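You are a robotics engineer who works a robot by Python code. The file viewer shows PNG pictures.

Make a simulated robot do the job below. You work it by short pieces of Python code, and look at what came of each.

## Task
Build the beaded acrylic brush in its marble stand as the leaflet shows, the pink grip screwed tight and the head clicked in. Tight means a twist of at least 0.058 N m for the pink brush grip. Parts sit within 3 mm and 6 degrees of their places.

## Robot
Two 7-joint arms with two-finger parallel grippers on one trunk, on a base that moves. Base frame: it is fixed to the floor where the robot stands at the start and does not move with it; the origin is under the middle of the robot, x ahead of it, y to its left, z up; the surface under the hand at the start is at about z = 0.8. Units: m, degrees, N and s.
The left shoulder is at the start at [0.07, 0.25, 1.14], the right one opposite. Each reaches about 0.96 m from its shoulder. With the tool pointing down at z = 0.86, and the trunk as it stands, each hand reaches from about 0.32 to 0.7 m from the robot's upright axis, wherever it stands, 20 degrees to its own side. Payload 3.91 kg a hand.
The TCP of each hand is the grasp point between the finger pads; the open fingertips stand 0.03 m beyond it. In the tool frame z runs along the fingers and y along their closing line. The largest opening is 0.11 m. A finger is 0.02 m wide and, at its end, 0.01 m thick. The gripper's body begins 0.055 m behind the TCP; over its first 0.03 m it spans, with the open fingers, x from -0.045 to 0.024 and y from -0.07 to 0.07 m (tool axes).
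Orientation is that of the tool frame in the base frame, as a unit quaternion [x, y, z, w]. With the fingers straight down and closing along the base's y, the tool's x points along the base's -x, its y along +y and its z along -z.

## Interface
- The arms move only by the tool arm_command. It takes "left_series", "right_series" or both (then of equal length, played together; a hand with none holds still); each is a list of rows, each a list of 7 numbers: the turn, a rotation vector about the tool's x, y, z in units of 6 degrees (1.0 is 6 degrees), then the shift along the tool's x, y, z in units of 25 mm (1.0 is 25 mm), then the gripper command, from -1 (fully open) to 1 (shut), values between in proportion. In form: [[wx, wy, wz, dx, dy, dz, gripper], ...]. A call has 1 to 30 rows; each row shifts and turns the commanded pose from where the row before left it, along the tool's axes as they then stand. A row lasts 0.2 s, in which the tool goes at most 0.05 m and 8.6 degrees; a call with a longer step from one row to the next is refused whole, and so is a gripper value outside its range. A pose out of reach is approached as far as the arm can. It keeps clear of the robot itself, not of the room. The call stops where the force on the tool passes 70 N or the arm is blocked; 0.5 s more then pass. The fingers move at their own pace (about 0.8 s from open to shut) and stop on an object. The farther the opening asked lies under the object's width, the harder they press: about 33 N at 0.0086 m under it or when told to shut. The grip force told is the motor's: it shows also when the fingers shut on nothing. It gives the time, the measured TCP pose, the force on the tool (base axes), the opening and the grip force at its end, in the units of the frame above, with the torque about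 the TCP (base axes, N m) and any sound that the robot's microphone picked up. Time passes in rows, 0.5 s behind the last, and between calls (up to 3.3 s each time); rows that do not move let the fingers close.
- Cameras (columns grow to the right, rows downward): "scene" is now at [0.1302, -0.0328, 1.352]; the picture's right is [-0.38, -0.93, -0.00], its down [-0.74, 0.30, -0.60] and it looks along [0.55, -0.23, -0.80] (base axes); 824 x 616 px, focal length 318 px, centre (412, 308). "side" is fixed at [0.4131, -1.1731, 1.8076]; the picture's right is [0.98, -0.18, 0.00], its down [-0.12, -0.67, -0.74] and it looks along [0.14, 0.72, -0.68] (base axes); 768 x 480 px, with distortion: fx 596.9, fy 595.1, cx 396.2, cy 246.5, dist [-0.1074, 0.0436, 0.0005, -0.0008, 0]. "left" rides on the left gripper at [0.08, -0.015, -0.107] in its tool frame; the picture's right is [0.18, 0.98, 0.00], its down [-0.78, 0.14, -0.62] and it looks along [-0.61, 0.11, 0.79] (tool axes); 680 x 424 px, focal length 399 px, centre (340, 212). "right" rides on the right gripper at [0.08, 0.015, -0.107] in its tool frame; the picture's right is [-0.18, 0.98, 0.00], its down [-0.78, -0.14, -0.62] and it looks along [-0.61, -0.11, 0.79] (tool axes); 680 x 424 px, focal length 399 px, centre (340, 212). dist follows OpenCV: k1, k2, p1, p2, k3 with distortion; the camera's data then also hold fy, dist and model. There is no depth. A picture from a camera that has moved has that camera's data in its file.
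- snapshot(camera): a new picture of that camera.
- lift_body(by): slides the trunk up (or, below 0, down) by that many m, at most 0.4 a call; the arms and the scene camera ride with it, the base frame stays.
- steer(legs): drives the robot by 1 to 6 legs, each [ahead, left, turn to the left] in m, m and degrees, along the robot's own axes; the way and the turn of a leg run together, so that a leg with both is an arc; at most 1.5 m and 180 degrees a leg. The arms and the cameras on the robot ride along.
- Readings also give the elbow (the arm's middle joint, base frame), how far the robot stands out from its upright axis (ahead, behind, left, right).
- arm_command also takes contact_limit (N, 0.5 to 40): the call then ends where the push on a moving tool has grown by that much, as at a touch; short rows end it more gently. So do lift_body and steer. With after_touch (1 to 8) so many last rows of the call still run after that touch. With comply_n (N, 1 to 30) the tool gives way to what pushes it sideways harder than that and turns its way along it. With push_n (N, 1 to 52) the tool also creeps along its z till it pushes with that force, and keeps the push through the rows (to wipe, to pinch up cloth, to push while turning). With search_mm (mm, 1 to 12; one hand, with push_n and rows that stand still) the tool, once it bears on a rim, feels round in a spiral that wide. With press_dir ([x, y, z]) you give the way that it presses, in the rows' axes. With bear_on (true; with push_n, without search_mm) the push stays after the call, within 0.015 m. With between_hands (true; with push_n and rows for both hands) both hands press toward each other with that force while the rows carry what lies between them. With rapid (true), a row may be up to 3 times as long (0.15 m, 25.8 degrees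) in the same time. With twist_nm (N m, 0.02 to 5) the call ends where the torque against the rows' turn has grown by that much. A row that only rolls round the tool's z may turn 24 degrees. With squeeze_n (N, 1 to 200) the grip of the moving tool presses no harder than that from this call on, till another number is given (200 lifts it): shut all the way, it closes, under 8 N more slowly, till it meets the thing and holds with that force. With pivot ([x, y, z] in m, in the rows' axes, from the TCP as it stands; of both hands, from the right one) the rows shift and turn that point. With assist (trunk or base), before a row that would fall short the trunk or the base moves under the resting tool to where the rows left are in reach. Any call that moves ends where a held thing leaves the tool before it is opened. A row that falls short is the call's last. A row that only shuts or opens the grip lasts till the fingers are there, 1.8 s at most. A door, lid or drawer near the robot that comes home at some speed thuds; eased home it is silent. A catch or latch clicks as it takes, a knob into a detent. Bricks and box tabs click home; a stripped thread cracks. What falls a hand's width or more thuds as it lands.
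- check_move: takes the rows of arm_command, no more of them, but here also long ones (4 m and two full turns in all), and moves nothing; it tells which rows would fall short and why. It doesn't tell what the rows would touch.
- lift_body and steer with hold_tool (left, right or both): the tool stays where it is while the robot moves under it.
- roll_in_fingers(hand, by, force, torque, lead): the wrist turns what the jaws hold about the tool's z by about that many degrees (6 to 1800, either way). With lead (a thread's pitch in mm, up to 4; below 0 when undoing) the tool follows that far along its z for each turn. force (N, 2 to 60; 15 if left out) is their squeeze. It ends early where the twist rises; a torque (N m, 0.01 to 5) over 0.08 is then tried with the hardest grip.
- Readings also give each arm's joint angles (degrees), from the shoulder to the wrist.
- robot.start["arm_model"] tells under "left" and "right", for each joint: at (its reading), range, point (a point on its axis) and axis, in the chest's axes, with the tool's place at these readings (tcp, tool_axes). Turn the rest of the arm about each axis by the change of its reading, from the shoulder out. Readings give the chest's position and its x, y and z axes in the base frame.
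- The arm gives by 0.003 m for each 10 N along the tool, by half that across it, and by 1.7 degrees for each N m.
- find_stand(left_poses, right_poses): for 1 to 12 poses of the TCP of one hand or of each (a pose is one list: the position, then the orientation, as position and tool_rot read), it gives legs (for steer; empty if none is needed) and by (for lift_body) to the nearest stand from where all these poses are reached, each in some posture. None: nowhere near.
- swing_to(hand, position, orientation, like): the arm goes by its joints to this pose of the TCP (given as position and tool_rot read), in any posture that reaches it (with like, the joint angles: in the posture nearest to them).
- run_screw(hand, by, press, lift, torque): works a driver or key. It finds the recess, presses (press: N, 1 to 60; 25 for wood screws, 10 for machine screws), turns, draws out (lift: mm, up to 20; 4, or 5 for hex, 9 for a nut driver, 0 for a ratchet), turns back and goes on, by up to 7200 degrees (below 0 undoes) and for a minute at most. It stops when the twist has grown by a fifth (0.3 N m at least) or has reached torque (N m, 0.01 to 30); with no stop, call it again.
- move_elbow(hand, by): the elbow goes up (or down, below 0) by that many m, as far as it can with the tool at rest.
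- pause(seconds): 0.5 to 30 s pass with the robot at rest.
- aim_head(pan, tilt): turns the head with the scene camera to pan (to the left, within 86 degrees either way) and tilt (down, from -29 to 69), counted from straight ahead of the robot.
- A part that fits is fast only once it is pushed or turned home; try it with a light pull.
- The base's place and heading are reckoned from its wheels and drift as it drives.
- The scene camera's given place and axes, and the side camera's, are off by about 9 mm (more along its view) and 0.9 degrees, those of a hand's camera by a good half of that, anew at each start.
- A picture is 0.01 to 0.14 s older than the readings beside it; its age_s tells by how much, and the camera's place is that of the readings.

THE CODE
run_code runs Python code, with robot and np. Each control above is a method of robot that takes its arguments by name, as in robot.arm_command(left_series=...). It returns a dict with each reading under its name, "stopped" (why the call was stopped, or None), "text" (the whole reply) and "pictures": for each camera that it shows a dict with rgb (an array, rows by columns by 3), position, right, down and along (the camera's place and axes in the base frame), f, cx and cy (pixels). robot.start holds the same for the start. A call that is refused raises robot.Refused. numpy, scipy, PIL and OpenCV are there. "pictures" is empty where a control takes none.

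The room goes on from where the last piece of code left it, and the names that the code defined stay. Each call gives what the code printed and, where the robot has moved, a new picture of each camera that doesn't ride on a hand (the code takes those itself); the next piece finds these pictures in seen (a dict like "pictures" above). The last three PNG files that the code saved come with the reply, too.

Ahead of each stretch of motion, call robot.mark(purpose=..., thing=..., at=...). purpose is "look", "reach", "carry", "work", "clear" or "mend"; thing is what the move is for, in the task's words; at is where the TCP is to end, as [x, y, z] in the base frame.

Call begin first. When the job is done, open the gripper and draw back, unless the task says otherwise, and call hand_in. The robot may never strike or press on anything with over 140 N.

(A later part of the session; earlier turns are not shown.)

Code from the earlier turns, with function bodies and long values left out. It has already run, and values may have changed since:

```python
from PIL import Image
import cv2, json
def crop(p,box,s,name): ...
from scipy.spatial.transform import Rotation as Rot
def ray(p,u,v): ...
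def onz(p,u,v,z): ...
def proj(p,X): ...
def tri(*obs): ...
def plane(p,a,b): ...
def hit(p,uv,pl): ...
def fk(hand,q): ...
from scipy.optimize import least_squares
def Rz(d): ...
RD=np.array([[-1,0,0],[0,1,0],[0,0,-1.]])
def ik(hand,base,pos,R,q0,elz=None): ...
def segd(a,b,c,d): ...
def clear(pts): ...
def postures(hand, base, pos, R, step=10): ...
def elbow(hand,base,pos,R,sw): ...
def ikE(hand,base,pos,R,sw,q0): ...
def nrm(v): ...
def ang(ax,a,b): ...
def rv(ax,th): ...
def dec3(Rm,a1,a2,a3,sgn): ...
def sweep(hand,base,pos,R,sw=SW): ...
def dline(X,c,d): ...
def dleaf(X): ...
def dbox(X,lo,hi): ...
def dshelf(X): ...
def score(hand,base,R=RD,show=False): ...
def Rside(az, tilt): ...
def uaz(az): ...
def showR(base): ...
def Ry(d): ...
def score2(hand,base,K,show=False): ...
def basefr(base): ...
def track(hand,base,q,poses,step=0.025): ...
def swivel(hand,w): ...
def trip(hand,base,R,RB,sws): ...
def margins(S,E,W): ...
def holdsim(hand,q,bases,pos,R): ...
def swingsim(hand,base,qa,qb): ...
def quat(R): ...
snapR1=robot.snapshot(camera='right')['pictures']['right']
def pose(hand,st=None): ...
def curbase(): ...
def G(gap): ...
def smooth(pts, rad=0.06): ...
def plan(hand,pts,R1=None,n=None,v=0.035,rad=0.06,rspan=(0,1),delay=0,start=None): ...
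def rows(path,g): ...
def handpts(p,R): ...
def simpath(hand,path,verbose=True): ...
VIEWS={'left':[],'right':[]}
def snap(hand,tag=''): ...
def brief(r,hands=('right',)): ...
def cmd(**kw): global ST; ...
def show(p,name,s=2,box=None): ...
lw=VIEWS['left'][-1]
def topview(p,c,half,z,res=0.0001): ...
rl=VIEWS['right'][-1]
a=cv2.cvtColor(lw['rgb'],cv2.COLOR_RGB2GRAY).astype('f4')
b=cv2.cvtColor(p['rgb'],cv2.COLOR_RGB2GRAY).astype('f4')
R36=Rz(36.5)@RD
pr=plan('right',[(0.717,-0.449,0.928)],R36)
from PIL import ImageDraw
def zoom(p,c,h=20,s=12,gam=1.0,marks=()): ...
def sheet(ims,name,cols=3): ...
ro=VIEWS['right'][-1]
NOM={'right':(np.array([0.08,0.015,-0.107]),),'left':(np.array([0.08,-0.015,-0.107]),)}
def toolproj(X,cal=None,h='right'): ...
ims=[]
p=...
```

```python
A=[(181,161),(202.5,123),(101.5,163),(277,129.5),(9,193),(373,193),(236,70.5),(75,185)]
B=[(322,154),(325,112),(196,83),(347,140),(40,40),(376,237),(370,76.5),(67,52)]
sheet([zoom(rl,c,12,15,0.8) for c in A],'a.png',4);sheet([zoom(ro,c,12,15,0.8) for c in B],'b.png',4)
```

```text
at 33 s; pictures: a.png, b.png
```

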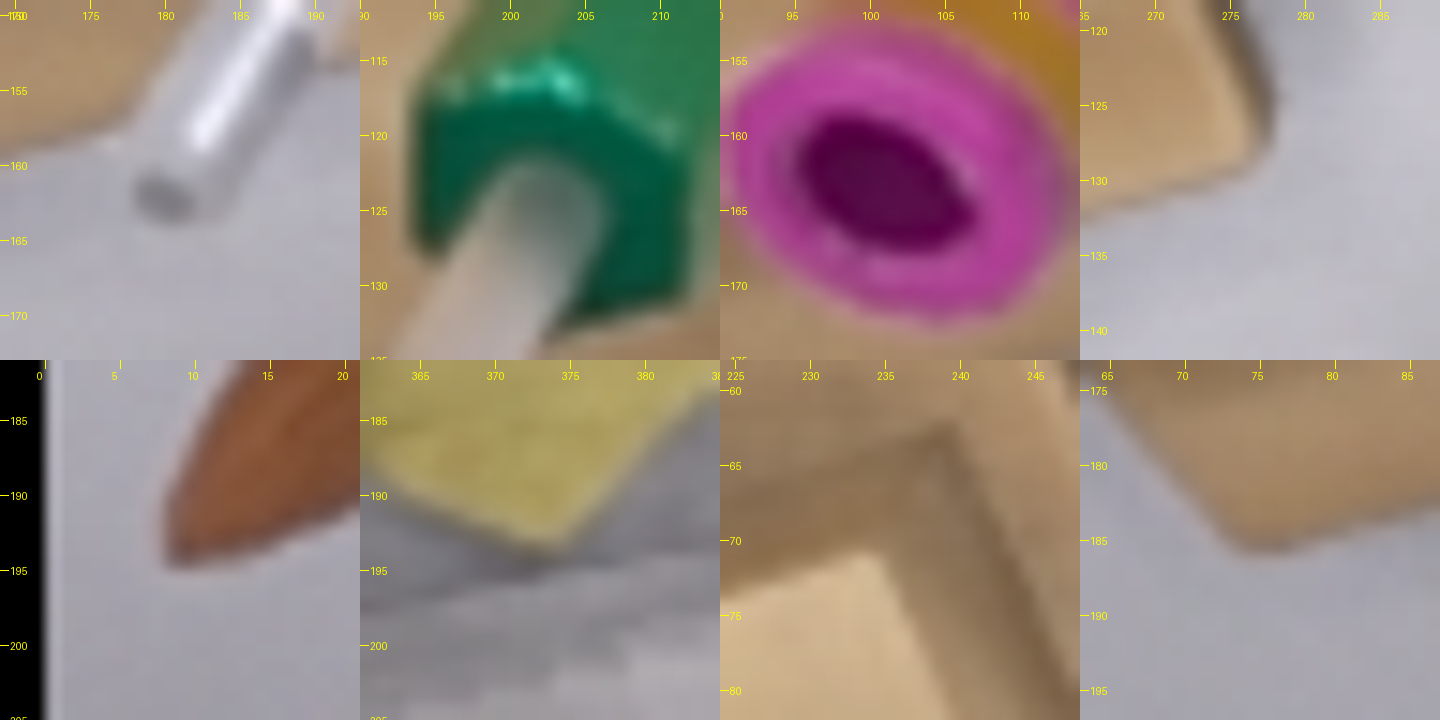

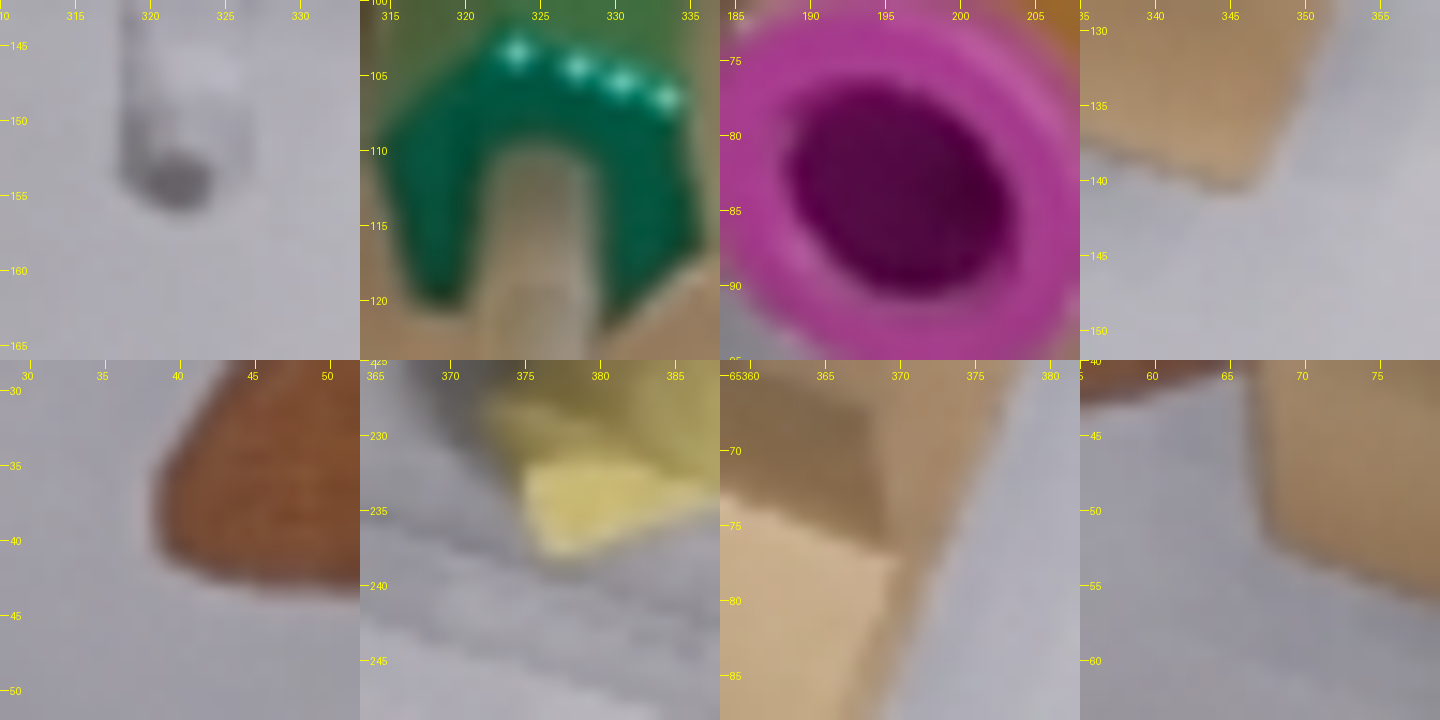

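```python
def camR(p):
    U,_,Vt=np.linalg.svd(np.stack([p['right'],p['down'],p['along']],1));return U@Vt
def toolpose(p,h='right'):
    t,Rc=NOM[h];R=camR(p)@Rc.T;return p['position']-R@t,R
def pj(d): return 399.3*d[...,:2]/d[...,2:]+np.array([340,212])
FING={'right':[(0.1098,-1,1,203.8,155.9,.4),(0.1098,-1,-1,220,194,1.5),(0.0406,-1,1,285.3,143,.4),(0.0406,-1,-1,297,182,1.5),(0.0324,-1,1,295,141.4,.4),(0.0324,-1,-1,306,180.5,1.5),(0.1098,1,1,480.2,111.3,.4),(0.1098,1,-1,478.5,156,1.5),(0.0406,1,1,389.2,126.2,.4),(0.0324,1,1,379.2,127.7,.4)],'left':[]}
OBS=[] # (hand, view index, name, u, v, sigma)
def vi(tag,h='right'): return [i for i,p in enumerate(VIEWS[h]) if p['tag']==tag][-1]
def ob(tag,name,u,v,s=0.4,h='right'): OBS.append((h,vi(tag,h),name,u,v,s))
for n,a,b,s in [('tip0',(180,162.3),(321.9,154.1),.3),('sh0',(202.6,124.3),(325.2,113.1),.3),('pink0',(101,163.3),(195.8,83.6),.3),('trayA',(277,129.2),(346.8,141),.6),('head0',(9.3,193.7),(40,39.5),1),('cloth',(373.3,194),(376.3,238.3),1.5),('rackT',(234.3,70.5),(369.8,77.2),.5),('rackB',(239.6,62),(368.2,67),.7),('trayB',(74,186.3),(67.3,52.3),.6)]:
    ob('lane',n,*a,s);ob('over rod',n,*b,s)
ob('corner','trayA',41,311.5,1)
EXTRA=[lambda X:[(X['rackT'][0]-X['rackB'][0])/2e-4,(X['rackT'][1]-X['rackB'][1])/2e-4,(X['trayA'][2]-X['trayB'][2])/2e-4,(X['trayA'][2]-X['rackB'][2])/3e-4]]
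CAL={h:NOM[h] for h in NOM};PTS={};VP={}
def BA(verbose=True,sp=5e-4,sr=0.06):
    views=sorted({(o[0],o[1]) for o in OBS});names=sorted({o[2] for o in OBS})
    for n in names:
        if n not in PTS:
            oo=[(VIEWS[o[0]][o[1]],o[3],o[4]) for o in OBS if o[2]==n]
            PTS[n]=tri(*oo)[0] if len(oo)>1 else onz(*oo[0],0.84)
    TP={v:toolpose(VIEWS[v[0]][v[1]],v[0]) for v in views}
    x0=np.r_[np.zeros(14+6*len(views)),np.concatenate([PTS[n]*1000 for n in names])]
    def unpack(x):
        cal={h:(NOM[h][0]+x[6*i:6*i+3]/1000,Rot.from_rotvec(np.radians(x[6*i+3:6*i+6])).as_matrix()@NOM[h][1]) for i,h in enumerate(('right','left'))}
        vp={v:(TP[v][0]+x[14+6*i:17+6*i]/1000,Rot.from_rotvec(np.radians(x[17+6*i:20+6*i])).as_matrix()@TP[v][1]) for i,v in enumerate(views)}
        k=14+6*len(views);return cal,vp,{n:x[k+3*i:k+3*i+3]/1000 for i,n in enumerate(names)}
    def f(x,detail=False):
        cal,vp,X=unpack(x);e=[]
        for h,i,n,u,v,s in OBS:
            t,R=vp[(h,i)];e+=list((pj((R.T@(X[n]-t)-cal[h][0])@cal[h][1])-(u,v))/s)
        if detail: return np.array(e).reshape(-1,2)
        for h in FING:
            for g,sy,sx,u,v,s in FING[h]: e+=list((toolproj([sx*(0.01+x[12]/1000),sy*(g/2+x[13]/1000),0.03],cal[h])-(u,v))/s)
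        for fn in EXTRA: e+=fn(X)
        for fn in EXTRA2: e+=fn(X,vp,cal)
        e+=list(x[:12]/np.array([3,3,3,.35,.35,.35]*2))+[x[12]/1.0,x[13]/0.7]
        e+=list(x[14:14+6*len(views)]/np.array(([sp*1000]*3+[sr]*3)*len(views)))
        return np.array(e)
    s=least_squares(f,x0,x_scale=1.0,diff_step=None,method='lm');cal,vp,X=unpack(s.x);CAL.update(cal);PTS.update(X);VP.update(vp)
    sd_=np.sqrt(np.diag(np.linalg.pinv(s.jac.T@s.jac)))
    if verbose:
        print('cost',round(2*s.cost,1),'n',len(s.fun)-len(s.x));print('cal',s.x[:14].round(2),'\n sd',sd_[:14].round(2))
        for i,v in enumerate(views): print('  view',v[0],VIEWS[v[0]][v[1]]['tag'],s.x[14+6*i:20+6*i].round(2))
        k=14+6*len(views)
        for i,n in enumerate(names): print('  ',n,X[n],sd_[k+3*i:k+3*i+3].round(2))
    d=f(s.x,True)
    for o,e in zip(OBS,d):
        if np.abs(e).max()>2: print('  outlier',VIEWS[o[0]][o[1]]['tag'],o[2],(e*o[5]).round(1))
    return s
EXTRA2=[]
s=BA()
t,R=VP[('right',vi('over rod'))]
for n in('tip0','sh0'): print(n,R.T@(PTS[n]-t))
```

```text
cost 14.8 n 35
cal [ 2.37  0.66 -5.67  0.48 -0.38  0.    0.    0.    0.    0.    0.    0.
 -0.29  0.65] 
 sd [0.72 0.51 0.61 0.16 0.25 0.11 3.   3.   3.   0.35 0.35 0.35 0.19 0.13]
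  view right corner [ 0.09 -0.05  0.16 -0.02 -0.01  0.01]
  view right lane [-0.09  0.23  0.13 -0.01  0.    0.  ]
  view right over rod [ 0.   -0.18 -0.3   0.    0.   -0.  ]
   cloth [ 0.8172 -0.3662  0.8096] [2.63 1.26 3.63]
   head0 [ 0.7357 -0.5737  0.8704] [1.11 1.31 1.82]
   pink0 [ 0.7283 -0.5131  0.8657] [0.72 0.63 1.21]
   rackB [ 0.7041 -0.4351  0.8066] [0.61 0.51 1.56]
   rackT [ 0.7041 -0.4351  0.8228] [0.61 0.5  1.4 ]
   sh0 [ 0.7211 -0.4531  0.8528] [0.62 0.46 1.15]
   tip0 [ 0.7213 -0.453   0.8929] [0.61 0.43 0.93]
   trayA [ 0.7527 -0.4247  0.8066] [0.78 0.59 1.57]
   trayB [ 0.7725 -0.5931  0.8066] [0.94 1.14 1.58]
tip0 [-0.0011 -0.0084  0.0357]
sh0 [-0.0008 -0.0084  0.0758]
at 33 s; pictures: none, as the robot has not moved
```

```python
def cam(p,h='right'):
    i=[k for k,q in enumerate(VIEWS[h]) if q is p]
    t,R=VP[(h,i[0])] if i and (h,i[0]) in VP else toolpose(p,h)
    Rc=R@CAL[h][1]
    return dict(rgb=p['rgb'],position=t+R@CAL[h][0],right=Rc[:,0],down=Rc[:,1],along=Rc[:,2],f=399.3,cx=340.,cy=212.,t=t,R=R)
c=cam(ro);V=np.array([onz(c,u,v,PTS['sh0'][2]) for u,v in[(314.3,109),(323,102.3),(334.3,106.5),(336,117),(316.3,120)]])-PTS['sh0']
print(np.degrees(np.arctan2(V[:,1],V[:,0]))%60,np.hypot(V[:,0],V[:,1]))
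yaw=float(np.mean(np.degrees(np.arctan2(V[:,1],V[:,0]))%60));print(yaw)
Rg=Rz(yaw)@RD
g=np.r_[PTS['sh0'][:2],0.867]
pr=plan('right',[g+[0,0,0.035],g],Rg,n=6,rad=0.02,rspan=(0,0.6))
lg,_=simpath('right',pr)
robot.mark(purpose="reach",thing="green brush rod",at=g.tolist())
cmd(right_series=rows(pr,G(0.026)))
p=snap('right','at rod');c=cam(p)
print(c['t'],p['tcp'])
sheet([zoom(p,(340,190),80,6,0.7,[proj(c,PTS['tip0']),proj(c,PTS['sh0'])]+[(*toolproj([0,0,z],CAL['right']),'cyan') for z in(c['t'][2]-PTS['tip0'][2],c['t'][2]-PTS['sh0'][2])])],'a.png')
```

```text
[34.5918 35.8887 33.2907 34.5061 35.5028] [0.0058 0.0058 0.0058 0.0058 0.006 ]
34.75602295877108
right 6 rows; end q [ 56.  37. -94.  54.  82. -54.   8.] elbow [ 0.488 -0.642  1.275] swivel 78; arm-leaflet 0.058 arm-shelf 0.070 hand-leaflet 0.045 hand-shelf/wall 0.042 err 0.0000
stopped: None | clock 34.1
right pos [0.7219, -0.4538, 0.8668] rot [-0.301, 0.954, 0.0, -0.003] F [0.1, 0.5, 0.3] M [-0.01, 0.02, 0.05] gap 0.0266 grip 0.0 q [56.0, 37.5, -93.3, 53.9, 80.9, -55.2, 7.4] elbow [0.4824, -0.6419, 1.2753]
>> right joints allow a turn about the tool's z of: [160.0, -180.0]
[ 0.7222 -0.4533  0.8676] [ 0.7219 -0.4538  0.8668]
at 34 s; pictures: scene, side, a.png
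```

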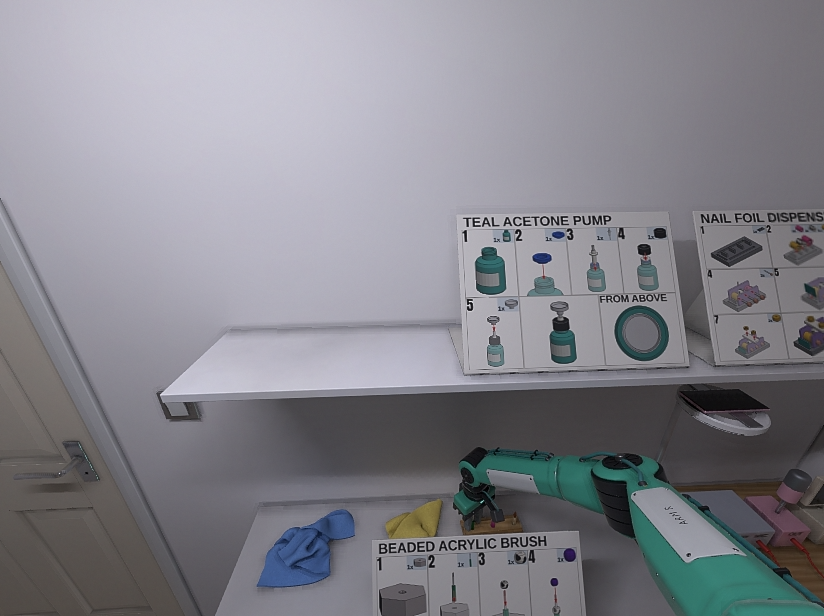

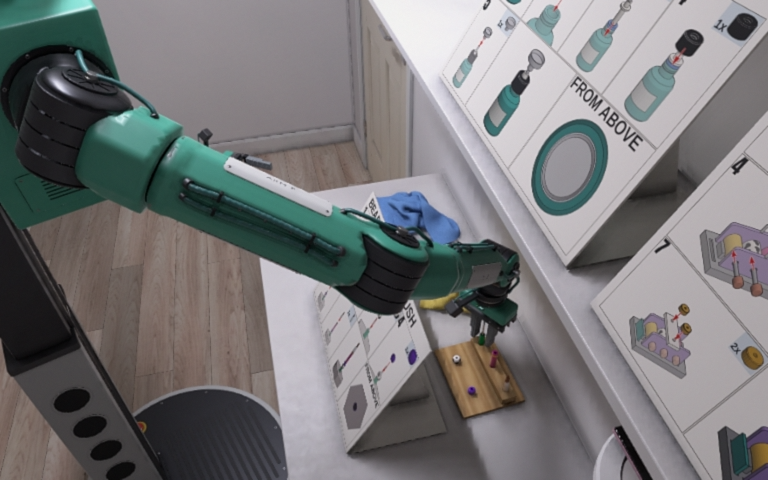

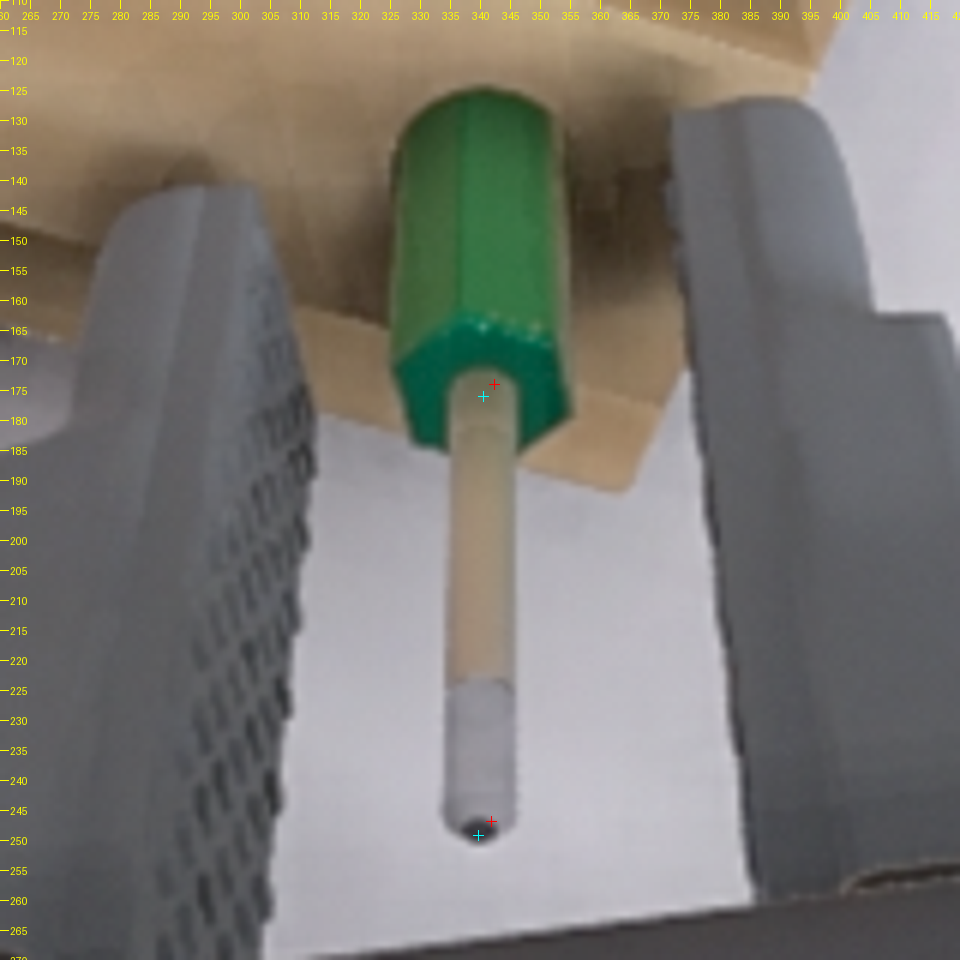

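```python
for n,u,v,s_ in[('tip0',339.8,248.3,.3),('sh0',340.3,175.3,.3),('trayA',364.5,192,.6)]: ob('at rod',n,u,v,s_)
FING['right']+=[(0.0266,-1,1,302.2,140.4,.4),(0.0266,1,1,371.6,128.8,.4)]
robot.mark(purpose="reach",thing="green brush rod",at=g.tolist())
cmd(right_series=[[0,0,0,0,0,0,1]])
p=snap('right','rod gripped');c=cam(p)
sheet([zoom(p,(340,190),80,6,0.7,[(*toolproj([0,0,z],CAL['right']),'cyan') for z in(c['t'][2]-PTS['tip0'][2],c['t'][2]-PTS['sh0'][2])])],'a.png')
p0,R0_=pose('right');Rs=Rz(26.3)@RD
pr=plan('right',[p0+[0,0,0.08],(0.725,-0.04,0.947),(0.41,0.012,0.94)],Rs,rad=0.05,rspan=(0.15,1))
simpath('right',pr);print(np.array([q[0] for q in pr])[:6])
```

```text
stopped: None | clock 34.9
right pos [0.7216, -0.4538, 0.8677] rot [-0.301, 0.954, -0.003, -0.001] F [0.3, -0.6, 1.0] M [-0.04, -0.04, -0.03] gap 0.0098 grip 33.5 q [56.1, 37.7, -93.3, 54.3, 80.5, -55.0, 7.9] elbow [0.4856, -0.6435, 1.2772]
>> right joints allow a turn about the tool's z of: [160.0, -180.0]
right 24 rows; end q [ -64.  -21. -145.    4. -162. -113.  170.] elbow [-0.224 -0.525  1.31 ] swivel 24; arm-leaflet 0.068 arm-shelf -0.000 hand-leaflet 0.049 hand-shelf/wall 0.018 err 1.3484
[[ 0.7216 -0.4538  0.8677]
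 [ 0.7216 -0.4538  0.8816]
 [ 0.7216 -0.4537  0.9095]
 [ 0.7217 -0.4388  0.9395]
 [ 0.722  -0.4054  0.9476]
 [ 0.7223 -0.3706  0.9476]]
at 35 s; pictures: scene, side, a.png
```

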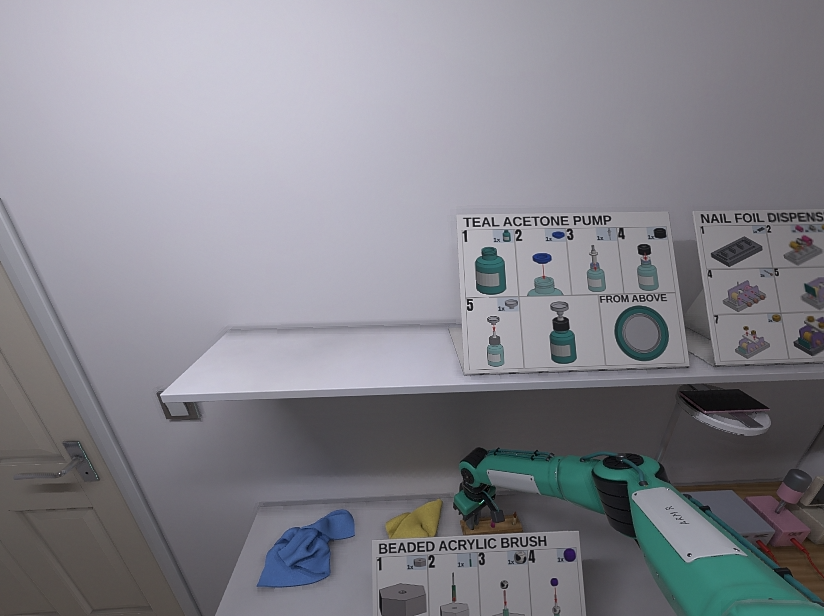

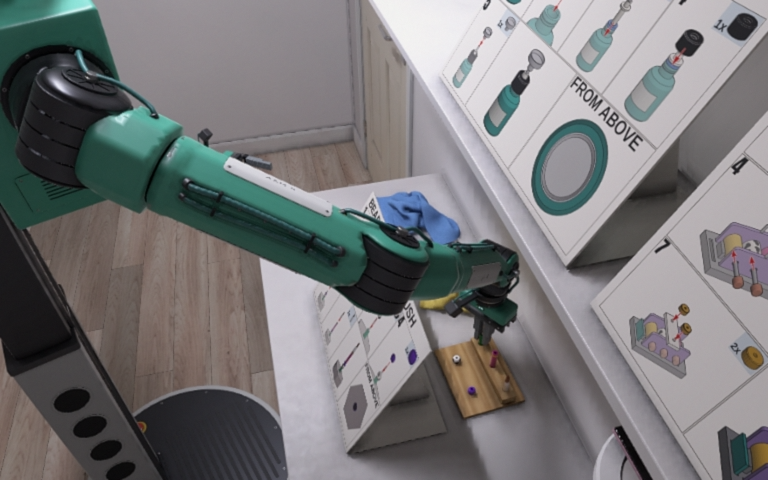

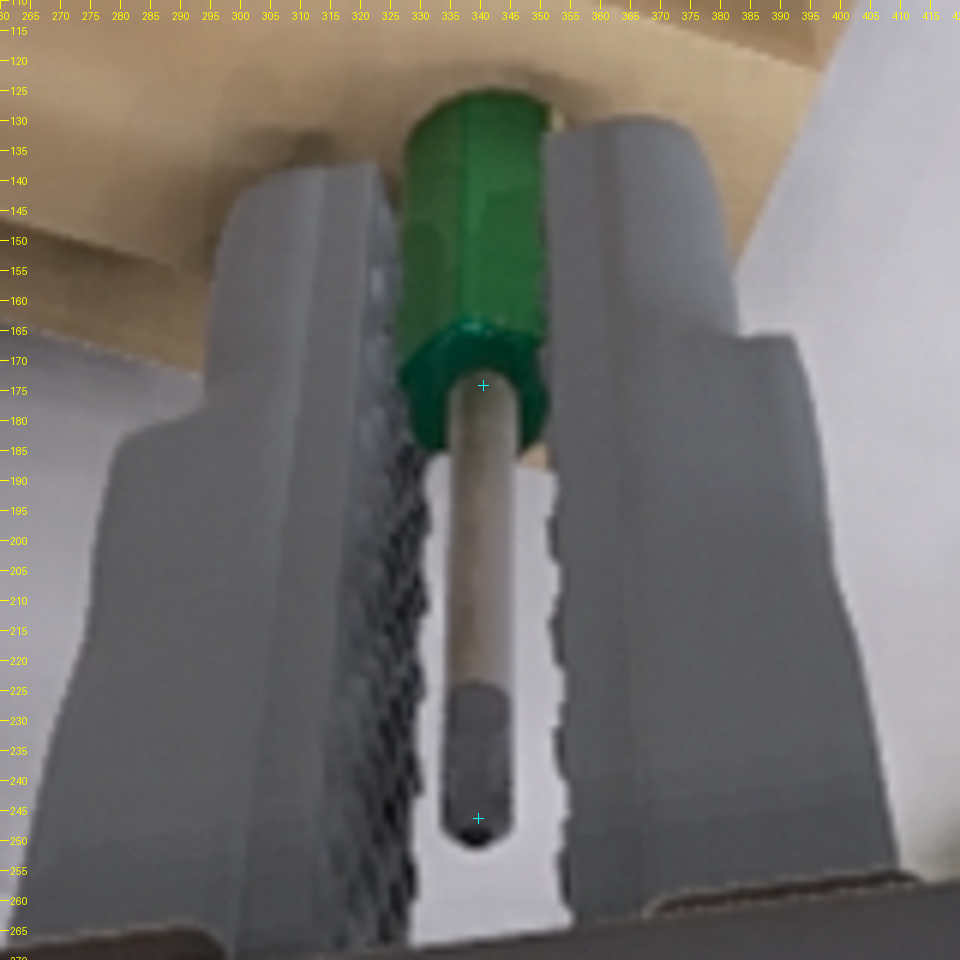

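```python
for mid in ([(0.71,-0.15,0.94),(0.62,-0.055,0.94)],[(0.70,-0.14,0.94),(0.61,-0.04,0.94)],[(0.70,-0.12,0.94),(0.60,-0.04,0.94)]):
    pr=plan('right',[p0+[0,0,0.075]]+mid+[(0.41,0.012,0.94)],Rs,rad=0.05,rspan=(0.1,0.6))
    lg,_=simpath('right',pr);print(min(l[0][3] for l in lg))
```

```text
right 22 rows; end q [  60.   -9. -101.   58.   67.  -70.   70.] elbow [ 0.431 -0.334  1.261] swivel 99; arm-leaflet 0.067 arm-shelf 0.060 hand-leaflet 0.041 hand-shelf/wall 0.040 err 0.0000
30.801714939037943
right 22 rows; end q [  60.   -9. -101.   58.   67.  -70.   70.] elbow [ 0.431 -0.334  1.261] swivel 99; arm-leaflet 0.067 arm-shelf 0.060 hand-leaflet 0.041 hand-shelf/wall 0.041 err 0.0000
31.302376752165593
right 22 rows; end q [  60.   -9. -101.   58.   67.  -70.   70.] elbow [ 0.431 -0.334  1.262] swivel 99; arm-leaflet 0.068 arm-shelf 0.060 hand-leaflet 0.045 hand-shelf/wall 0.041 err 0.0000
26.863000215245503
at 35 s; pictures: none, as the robot has not moved
```

```python
MID=[(0.70,-0.14,0.94),(0.61,-0.04,0.94)]
pr=plan('right',[p0+[0,0,0.075]]+MID+[(0.395,0.014,0.935)],Rs,rad=0.04,rspan=(0.1,0.6),n=25)
simpath('right',pr)
robot.mark(purpose="carry",thing="green brush rod",at=[0.395,0.014,0.935])
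cmd(right_series=rows(pr,1)+[[0,0,0,0,0,0,1]]*2)
p=snap('right','rod over stand');show(p,'r.png');q=snap('left','rod over stand');show(q,'l.png')
print(toolpose(p)[0],p['tcp'])
```

```text
right 25 rows; end q [  59.   -9. -102.   59.   66.  -70.   72.] elbow [ 0.425 -0.331  1.257] swivel 100; arm-leaflet 0.066 arm-shelf 0.060 hand-leaflet 0.041 hand-shelf/wall 0.041 err 0.0000
stopped: None | clock 41.2
right pos [0.3944, 0.0127, 0.9353] rot [-0.227, 0.974, 0.004, 0.001] F [0.4, -0.1, -0.2] M [-0.01, 0.01, 0.01] gap 0.0098 grip 32.8 q [59.7, -8.5, -101.8, 60.3, 65.9, -69.7, 72.5] elbow [0.4284, -0.3355, 1.2604]
>> right joints allow a turn about the tool's z of: [110.0, -240.0]
[0.3943 0.0133 0.9368] [0.3944 0.0127 0.9353]
at 41 s; pictures: scene, side, r.png, l.png
```

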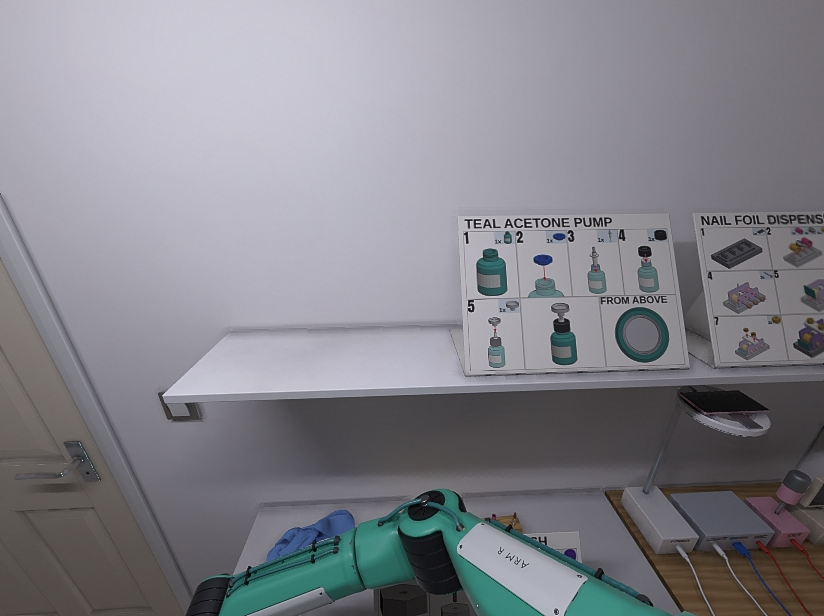

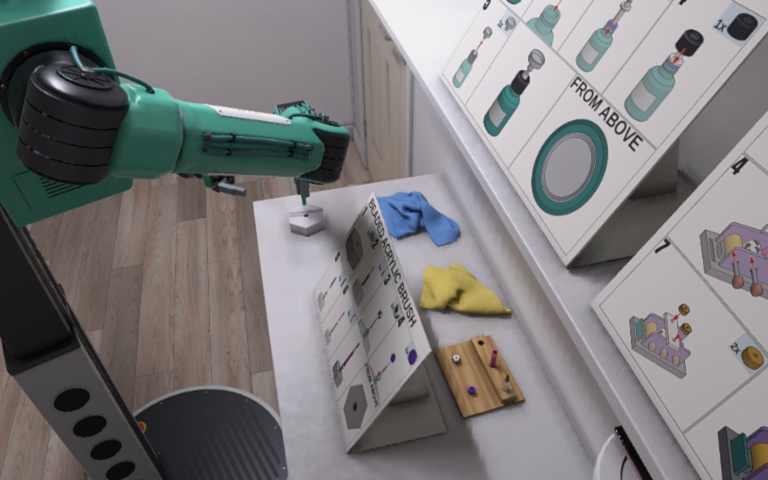

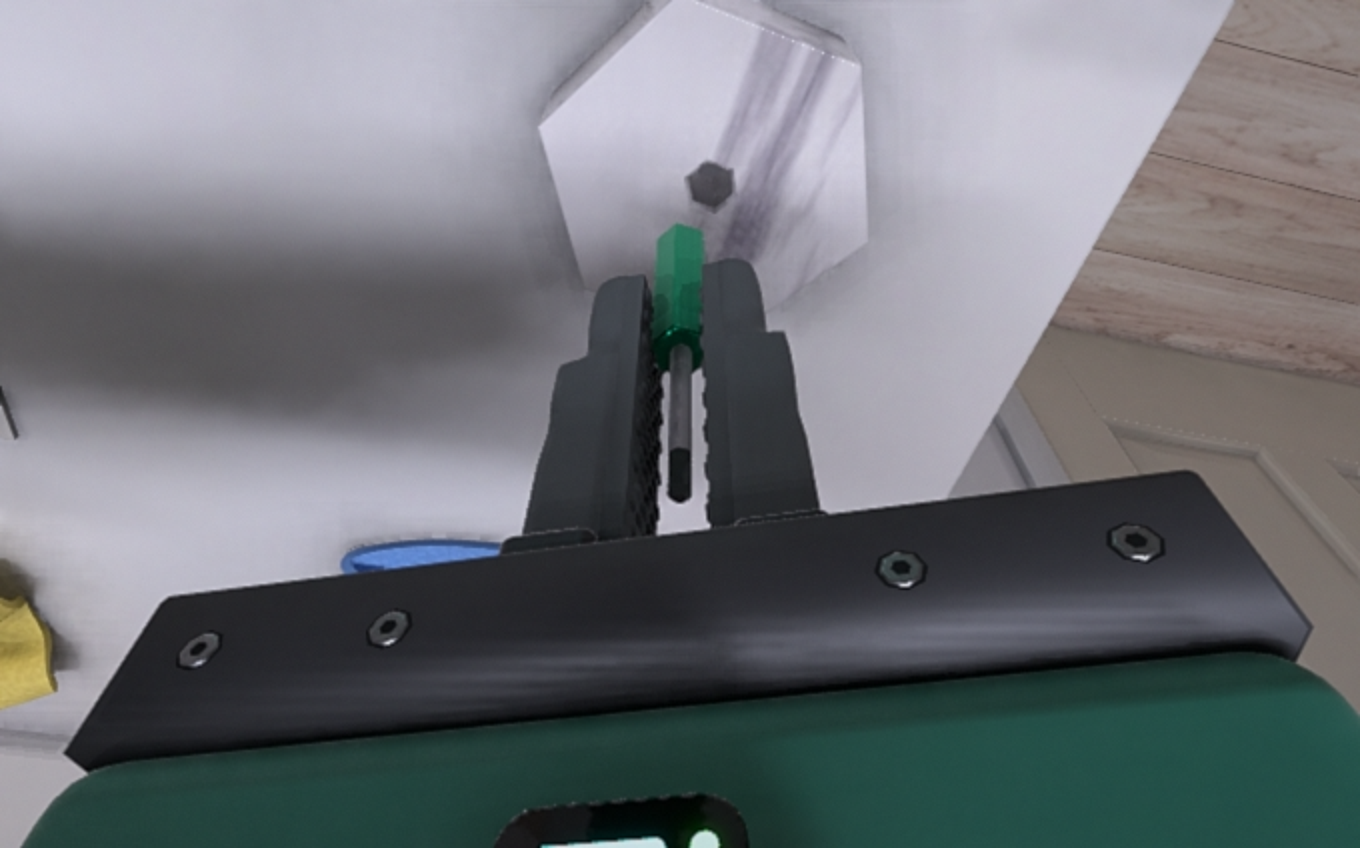

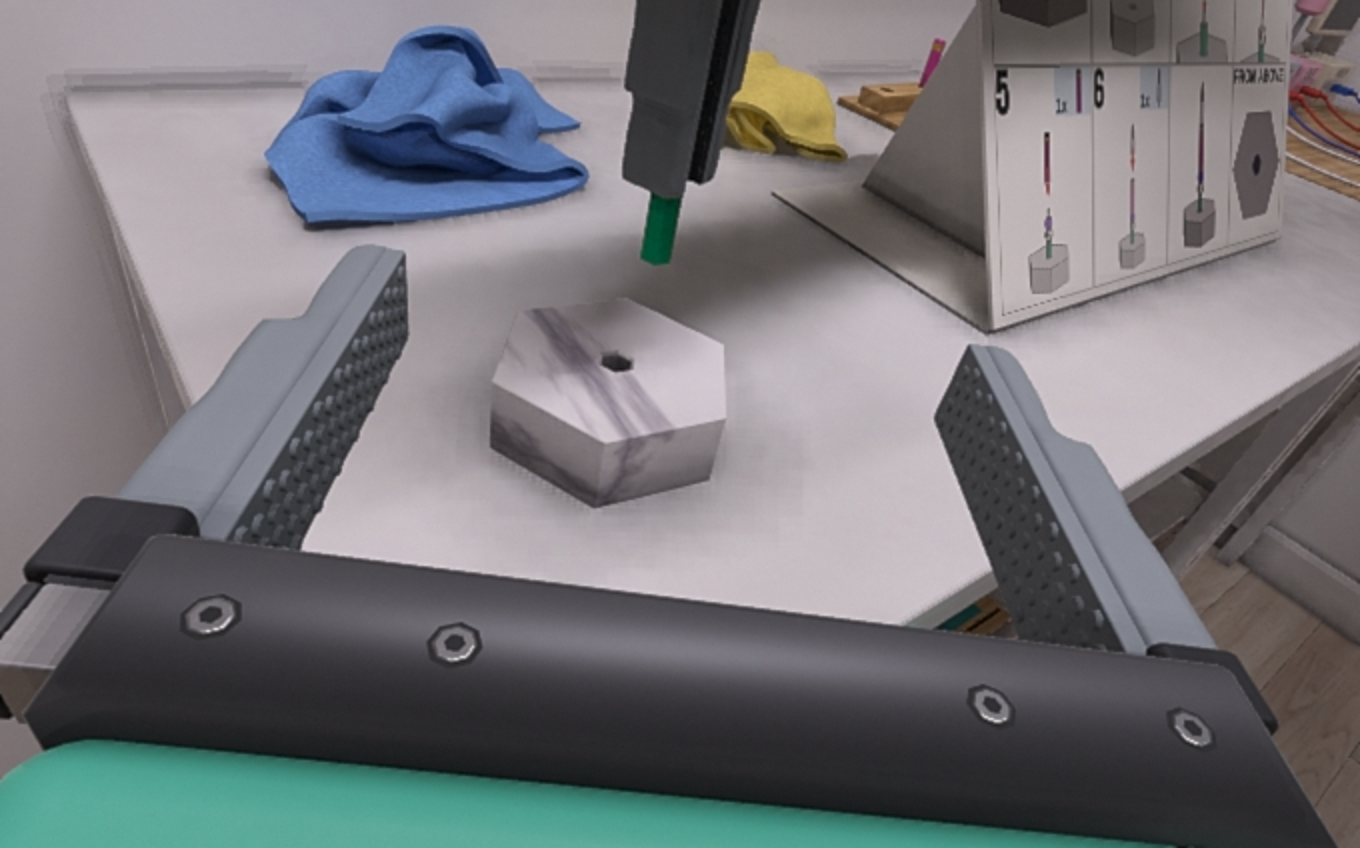

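```python
sheet([zoom(p,c,14,12,0.8) for c in[(270,63),(430,32),(434,121),(355,92),(340,118),(347,4),(292,143),(423,21)]],'a.png',4)
sheet([zoom(q,c,14,12,0.8) for c in[(246,192),(260,154),(313,149),(362,172),(363,210),(302,221),(308,181),(328,128),(298,252),(246,222),(354,239),(335,95)]],'b.png',4)
sheet([zoom(q,c,14,12,0.8) for c in[(203,127),(204,168),(486,173),(468,209)]],'c.png',4)
```

```text
at 41 s; pictures: a.png, b.png, c.png
```

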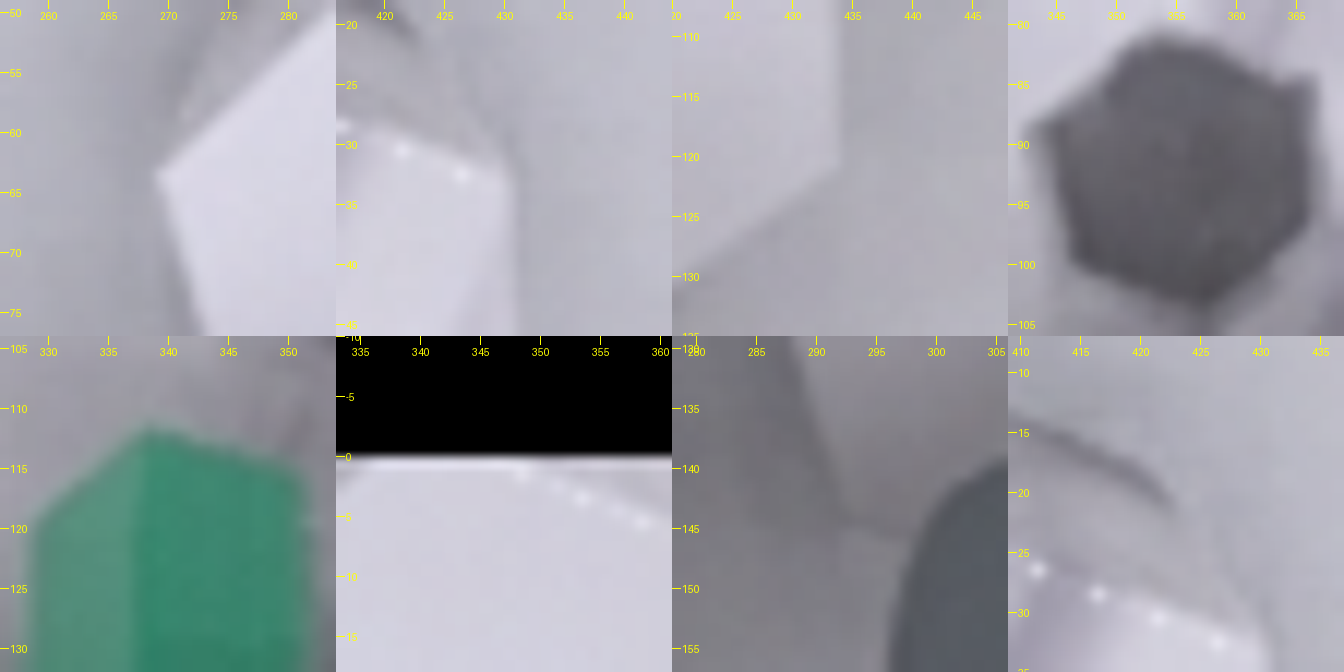

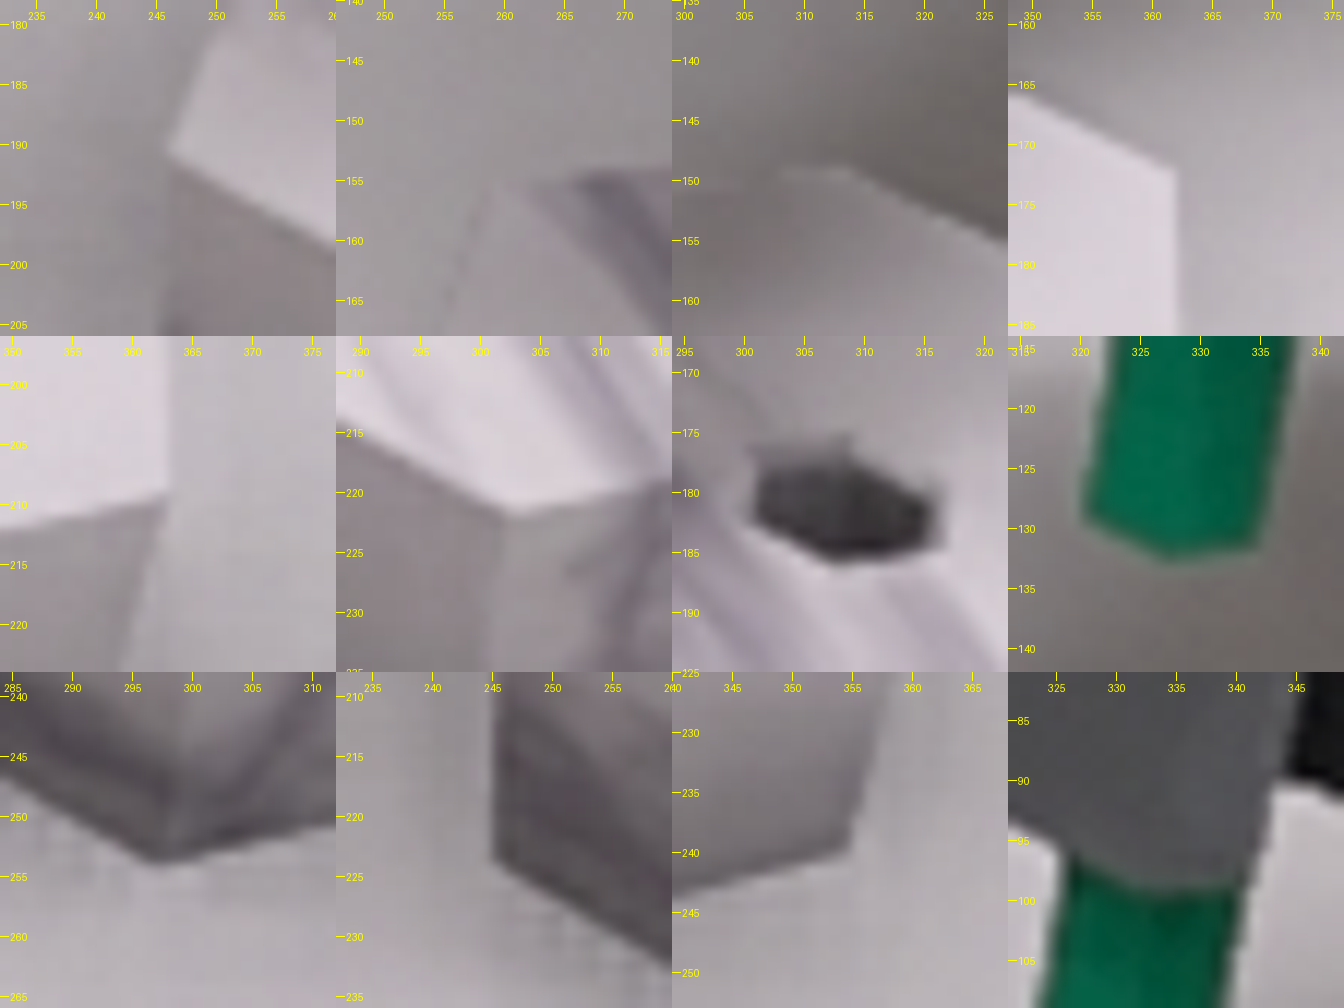

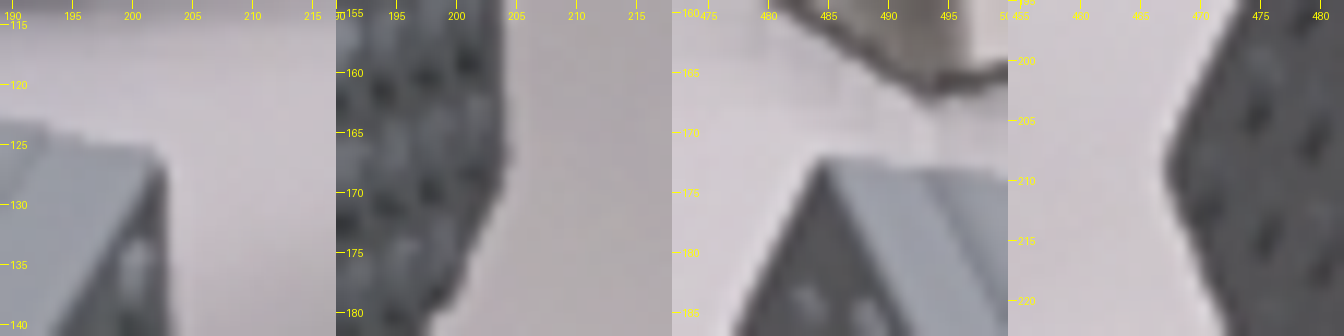

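```python
T='rod over stand'
for n,u,v,s_ in[('V146',302.3,222,.4),('B146',297.3,254.2,.4),('V86',245.8,190.8,.4),('B86',245,224,.4),('V26',259.3,155.8,1),('V326',312.7,148.8,.7),('V266',361.9,172.2,.3),('V206',363.2,209,.3),('B206',354.6,240,.4),('hole',308.3,181.2,.7),('rb146',327.5,133,.5),('rb86',320.2,129.2,.4),('rb206',334.7,131.8,.4),('rodb',328,129,20)]: ob(T,n,u,v,s_,'left')
for n,u,v,s_ in[('V266',268.8,63.5,.3),('V146',430.5,33.3,.6),('V86',434,121.3,.4),('V326',292.3,144.3,.6),('hole',355.3,92.8,.7),('rb206',338,111.2,.4),('rb266',328.7,119.5,.4),('rb146',351.5,115.7,.4),('rodb',340,122,20)]: ob(T,n,u,v,s_)
FING['left']=[(0.1101,-1,1,202.7,125.7,.5),(0.1101,-1,-1,204.4,168,1.5),(0.1101,1,1,484,172,.4),(0.1101,1,-1,467,209,1.5)]
for b in('B146','B86','B206'): PTS[b]=onz(q,*[o[3:5] for o in OBS if o[2]==b][0],0.80)
def hexcon(X):
    e=[];C=X['hole'];r0=X['V266']-C
    e.append(r0[2]/5e-5)
    for a in(326,26,86,146,206): e+=list((X['V%d'%a]-C-Rz(a-266)@r0)/1e-4)
    for a in(146,86,206): e+=list((X['B%d'%a][:2]-X['V%d'%a][:2])/1e-4)+[(X['B%d'%a][2]-X['B146'][2])/1e-4]
    e.append((X['B146'][2]-0.800)/1e-3)
    C=X['rodb'];r0=X['rb206']-C;e+=[r0[2]/5e-5,(np.linalg.norm(r0)-0.0058)/1e-4]
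    for a in(266,146,86): e+=list((X['rb%d'%a]-C-Rz(a-206)@r0)/5e-5)
    return e
EXTRA.append(hexcon)
def rodcon(X,vp,cal):
    t,R=vp[('right',vi('rod over stand'))];d=R.T@(X['rodb']-t)
    t2,R2=vp[('right',vi('at rod'))];a=R2.T@(X['sh0']-t2)
    return [(d[0]-a[0])/5e-4,d[1]/2e-4]
EXTRA2.append(rodcon)
s=BA(sp=6e-4,sr=0.12)
t,R=VP[('right',vi(T))];print('rod bottom in tool',R.T@(PTS['rodb']-t),'hole in tool',R.T@(PTS['hole']-t),'hole-rod',PTS['hole']-PTS['rodb'])
az=lambda d:np.degrees(np.arctan2(d[1],d[0]))%360
print(az(PTS['V206']-PTS['hole']),az(PTS['rb206']-PTS['rodb']),az(R[:,0]),np.linalg.norm(PTS['V206']-PTS['hole']),R[:,2])
```

```text
cost 46.3 n 93
cal [ 1.98  0.52 -5.66  0.45 -0.27 -0.02  4.75 -0.84 -0.31  0.42 -0.12  0.09
 -0.34  0.63] 
 sd [0.57 0.47 0.5  0.15 0.2  0.1  0.58 0.69 0.48 0.2  0.21 0.14 0.15 0.1 ]
  view left rod over stand [ 0.33  0.08  0.57  0.08 -0.03  0.01]
  view right corner [ 0.11 -0.03  0.17 -0.05 -0.04  0.02]
  view right lane [ 0.11  0.33  0.27 -0.04 -0.01  0.02]
  view right over rod [ 0.32 -0.42 -0.32 -0.02 -0.   -0.  ]
  view right at rod [-0.54  0.12 -0.12  0.03 -0.   -0.01]
  view right rod over stand [-0.33 -0.08 -0.6  -0.03  0.01  0.02]
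   B146 [0.3539 0.0498 0.8001] [0.62 0.54 0.76]
   B206 [0.3507 0.0004 0.8001] [0.63 0.58 0.76]
   B86 [0.3983 0.0718 0.8001] [0.7  0.56 0.76]
   V146 [0.3539 0.0498 0.8315] [0.62 0.54 0.7 ]
   V206 [0.3507 0.0004 0.8315] [0.63 0.57 0.7 ]
   V26 [0.4396 0.0443 0.8315] [0.79 0.59 0.71]
   V266 [ 0.3919 -0.0272  0.8315] [0.71 0.61 0.7 ]
   V326 [ 0.4364 -0.0052  0.8315] [0.8  0.61 0.71]
   V86 [0.3983 0.0718 0.8315] [0.7  0.56 0.7 ]
   cloth [ 0.818  -0.3661  0.8085] [2.63 1.26 3.49]
   head0 [ 0.7364 -0.5742  0.8699] [1.07 1.2  1.65]
   hole [0.3951 0.0223 0.8315] [0.68 0.55 0.7 ]
   pink0 [ 0.7288 -0.5133  0.8652] [0.66 0.53 0.99]
   rackB [ 0.7046 -0.4353  0.8058] [0.57 0.48 1.18]
   rackT [ 0.7045 -0.4352  0.8221] [0.57 0.46 1.15]
   rb146 [0.389  0.0169 0.876 ] [0.64 0.52 0.62]
   rb206 [0.3887 0.0109 0.876 ] [0.64 0.52 0.62]
   rb266 [0.3937 0.0077 0.876 ] [0.66 0.53 0.62]
   rb86 [0.3943 0.0196 0.876 ] [0.65 0.53 0.62]
   rodb [0.394  0.0136 0.876 ] [0.64 0.52 0.62]
   sh0 [ 0.7216 -0.4533  0.8521] [0.54 0.4  0.84]
   tip0 [ 0.7218 -0.4532  0.8925] [0.54 0.38 0.73]
   trayA [ 0.7531 -0.4249  0.8057] [0.7  0.53 1.17]
   trayB [ 0.7733 -0.5937  0.8057] [0.9  0.95 1.19]
rod bottom in tool [-0.0002 -0.0001  0.0602] hole in tool [-0.005   0.0069  0.1048] hole-rod [ 0.0011  0.0087 -0.0445]
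206.2577489566042 207.15939326052575 206.25102707670675 0.049552945446574556 [-0.0027  0.0067 -1.    ]
at 41 s; pictures: none, as the robot has not moved
```

```python
RODB=R.T@(PTS['rodb']-t)
Rs=Rz(25.9)@RD
tg=PTS['hole']-Rs@RODB+[0,0,0.005]
pr=plan('right',[tg],Rs,n=5,start=(t,R))
robot.mark(purpose="carry",thing="green brush rod",at=tg.tolist())
cmd(right_series=rows(pr,1)+[[0,0,0,0,0,0,1]])
p=snap('right','rod near');q=snap('left','rod near')
def hexpts(C,r,a0=26.26): return [C+r*uaz(a0+60*k) for k in range(6)]
cr,cl=cam(p),cam(q,'left');print(cr['t'],p['tcp'],tg)
sheet([zoom(p,(340,115),30,12,0.8,[proj(cr,PTS['hole'])]),zoom(q,(310,175),30,12,0.8,[proj(cl,PTS['hole'])])],'a.png')
show(p,'r.png')
```

```text
stopped: None | clock 42.6
right pos [0.3955, 0.0227, 0.8982] rot [-0.227, 0.974, -0.004, 0.003] F [0.2, -0.5, -0.6] M [-0.04, 0.0, -0.01] gap 0.0098 grip 32.9 q [56.8, -12.8, -103.6, 50.5, 66.3, -66.5, 68.5] elbow [0.4025, -0.3163, 1.2452]
>> right joints allow a turn about the tool's z of: [110.0, -240.0]
[0.3954 0.0228 0.8993] [0.3955 0.0227 0.8982] [0.3949 0.0223 0.8967]
at 43 s; pictures: scene, side, a.png, r.png
```

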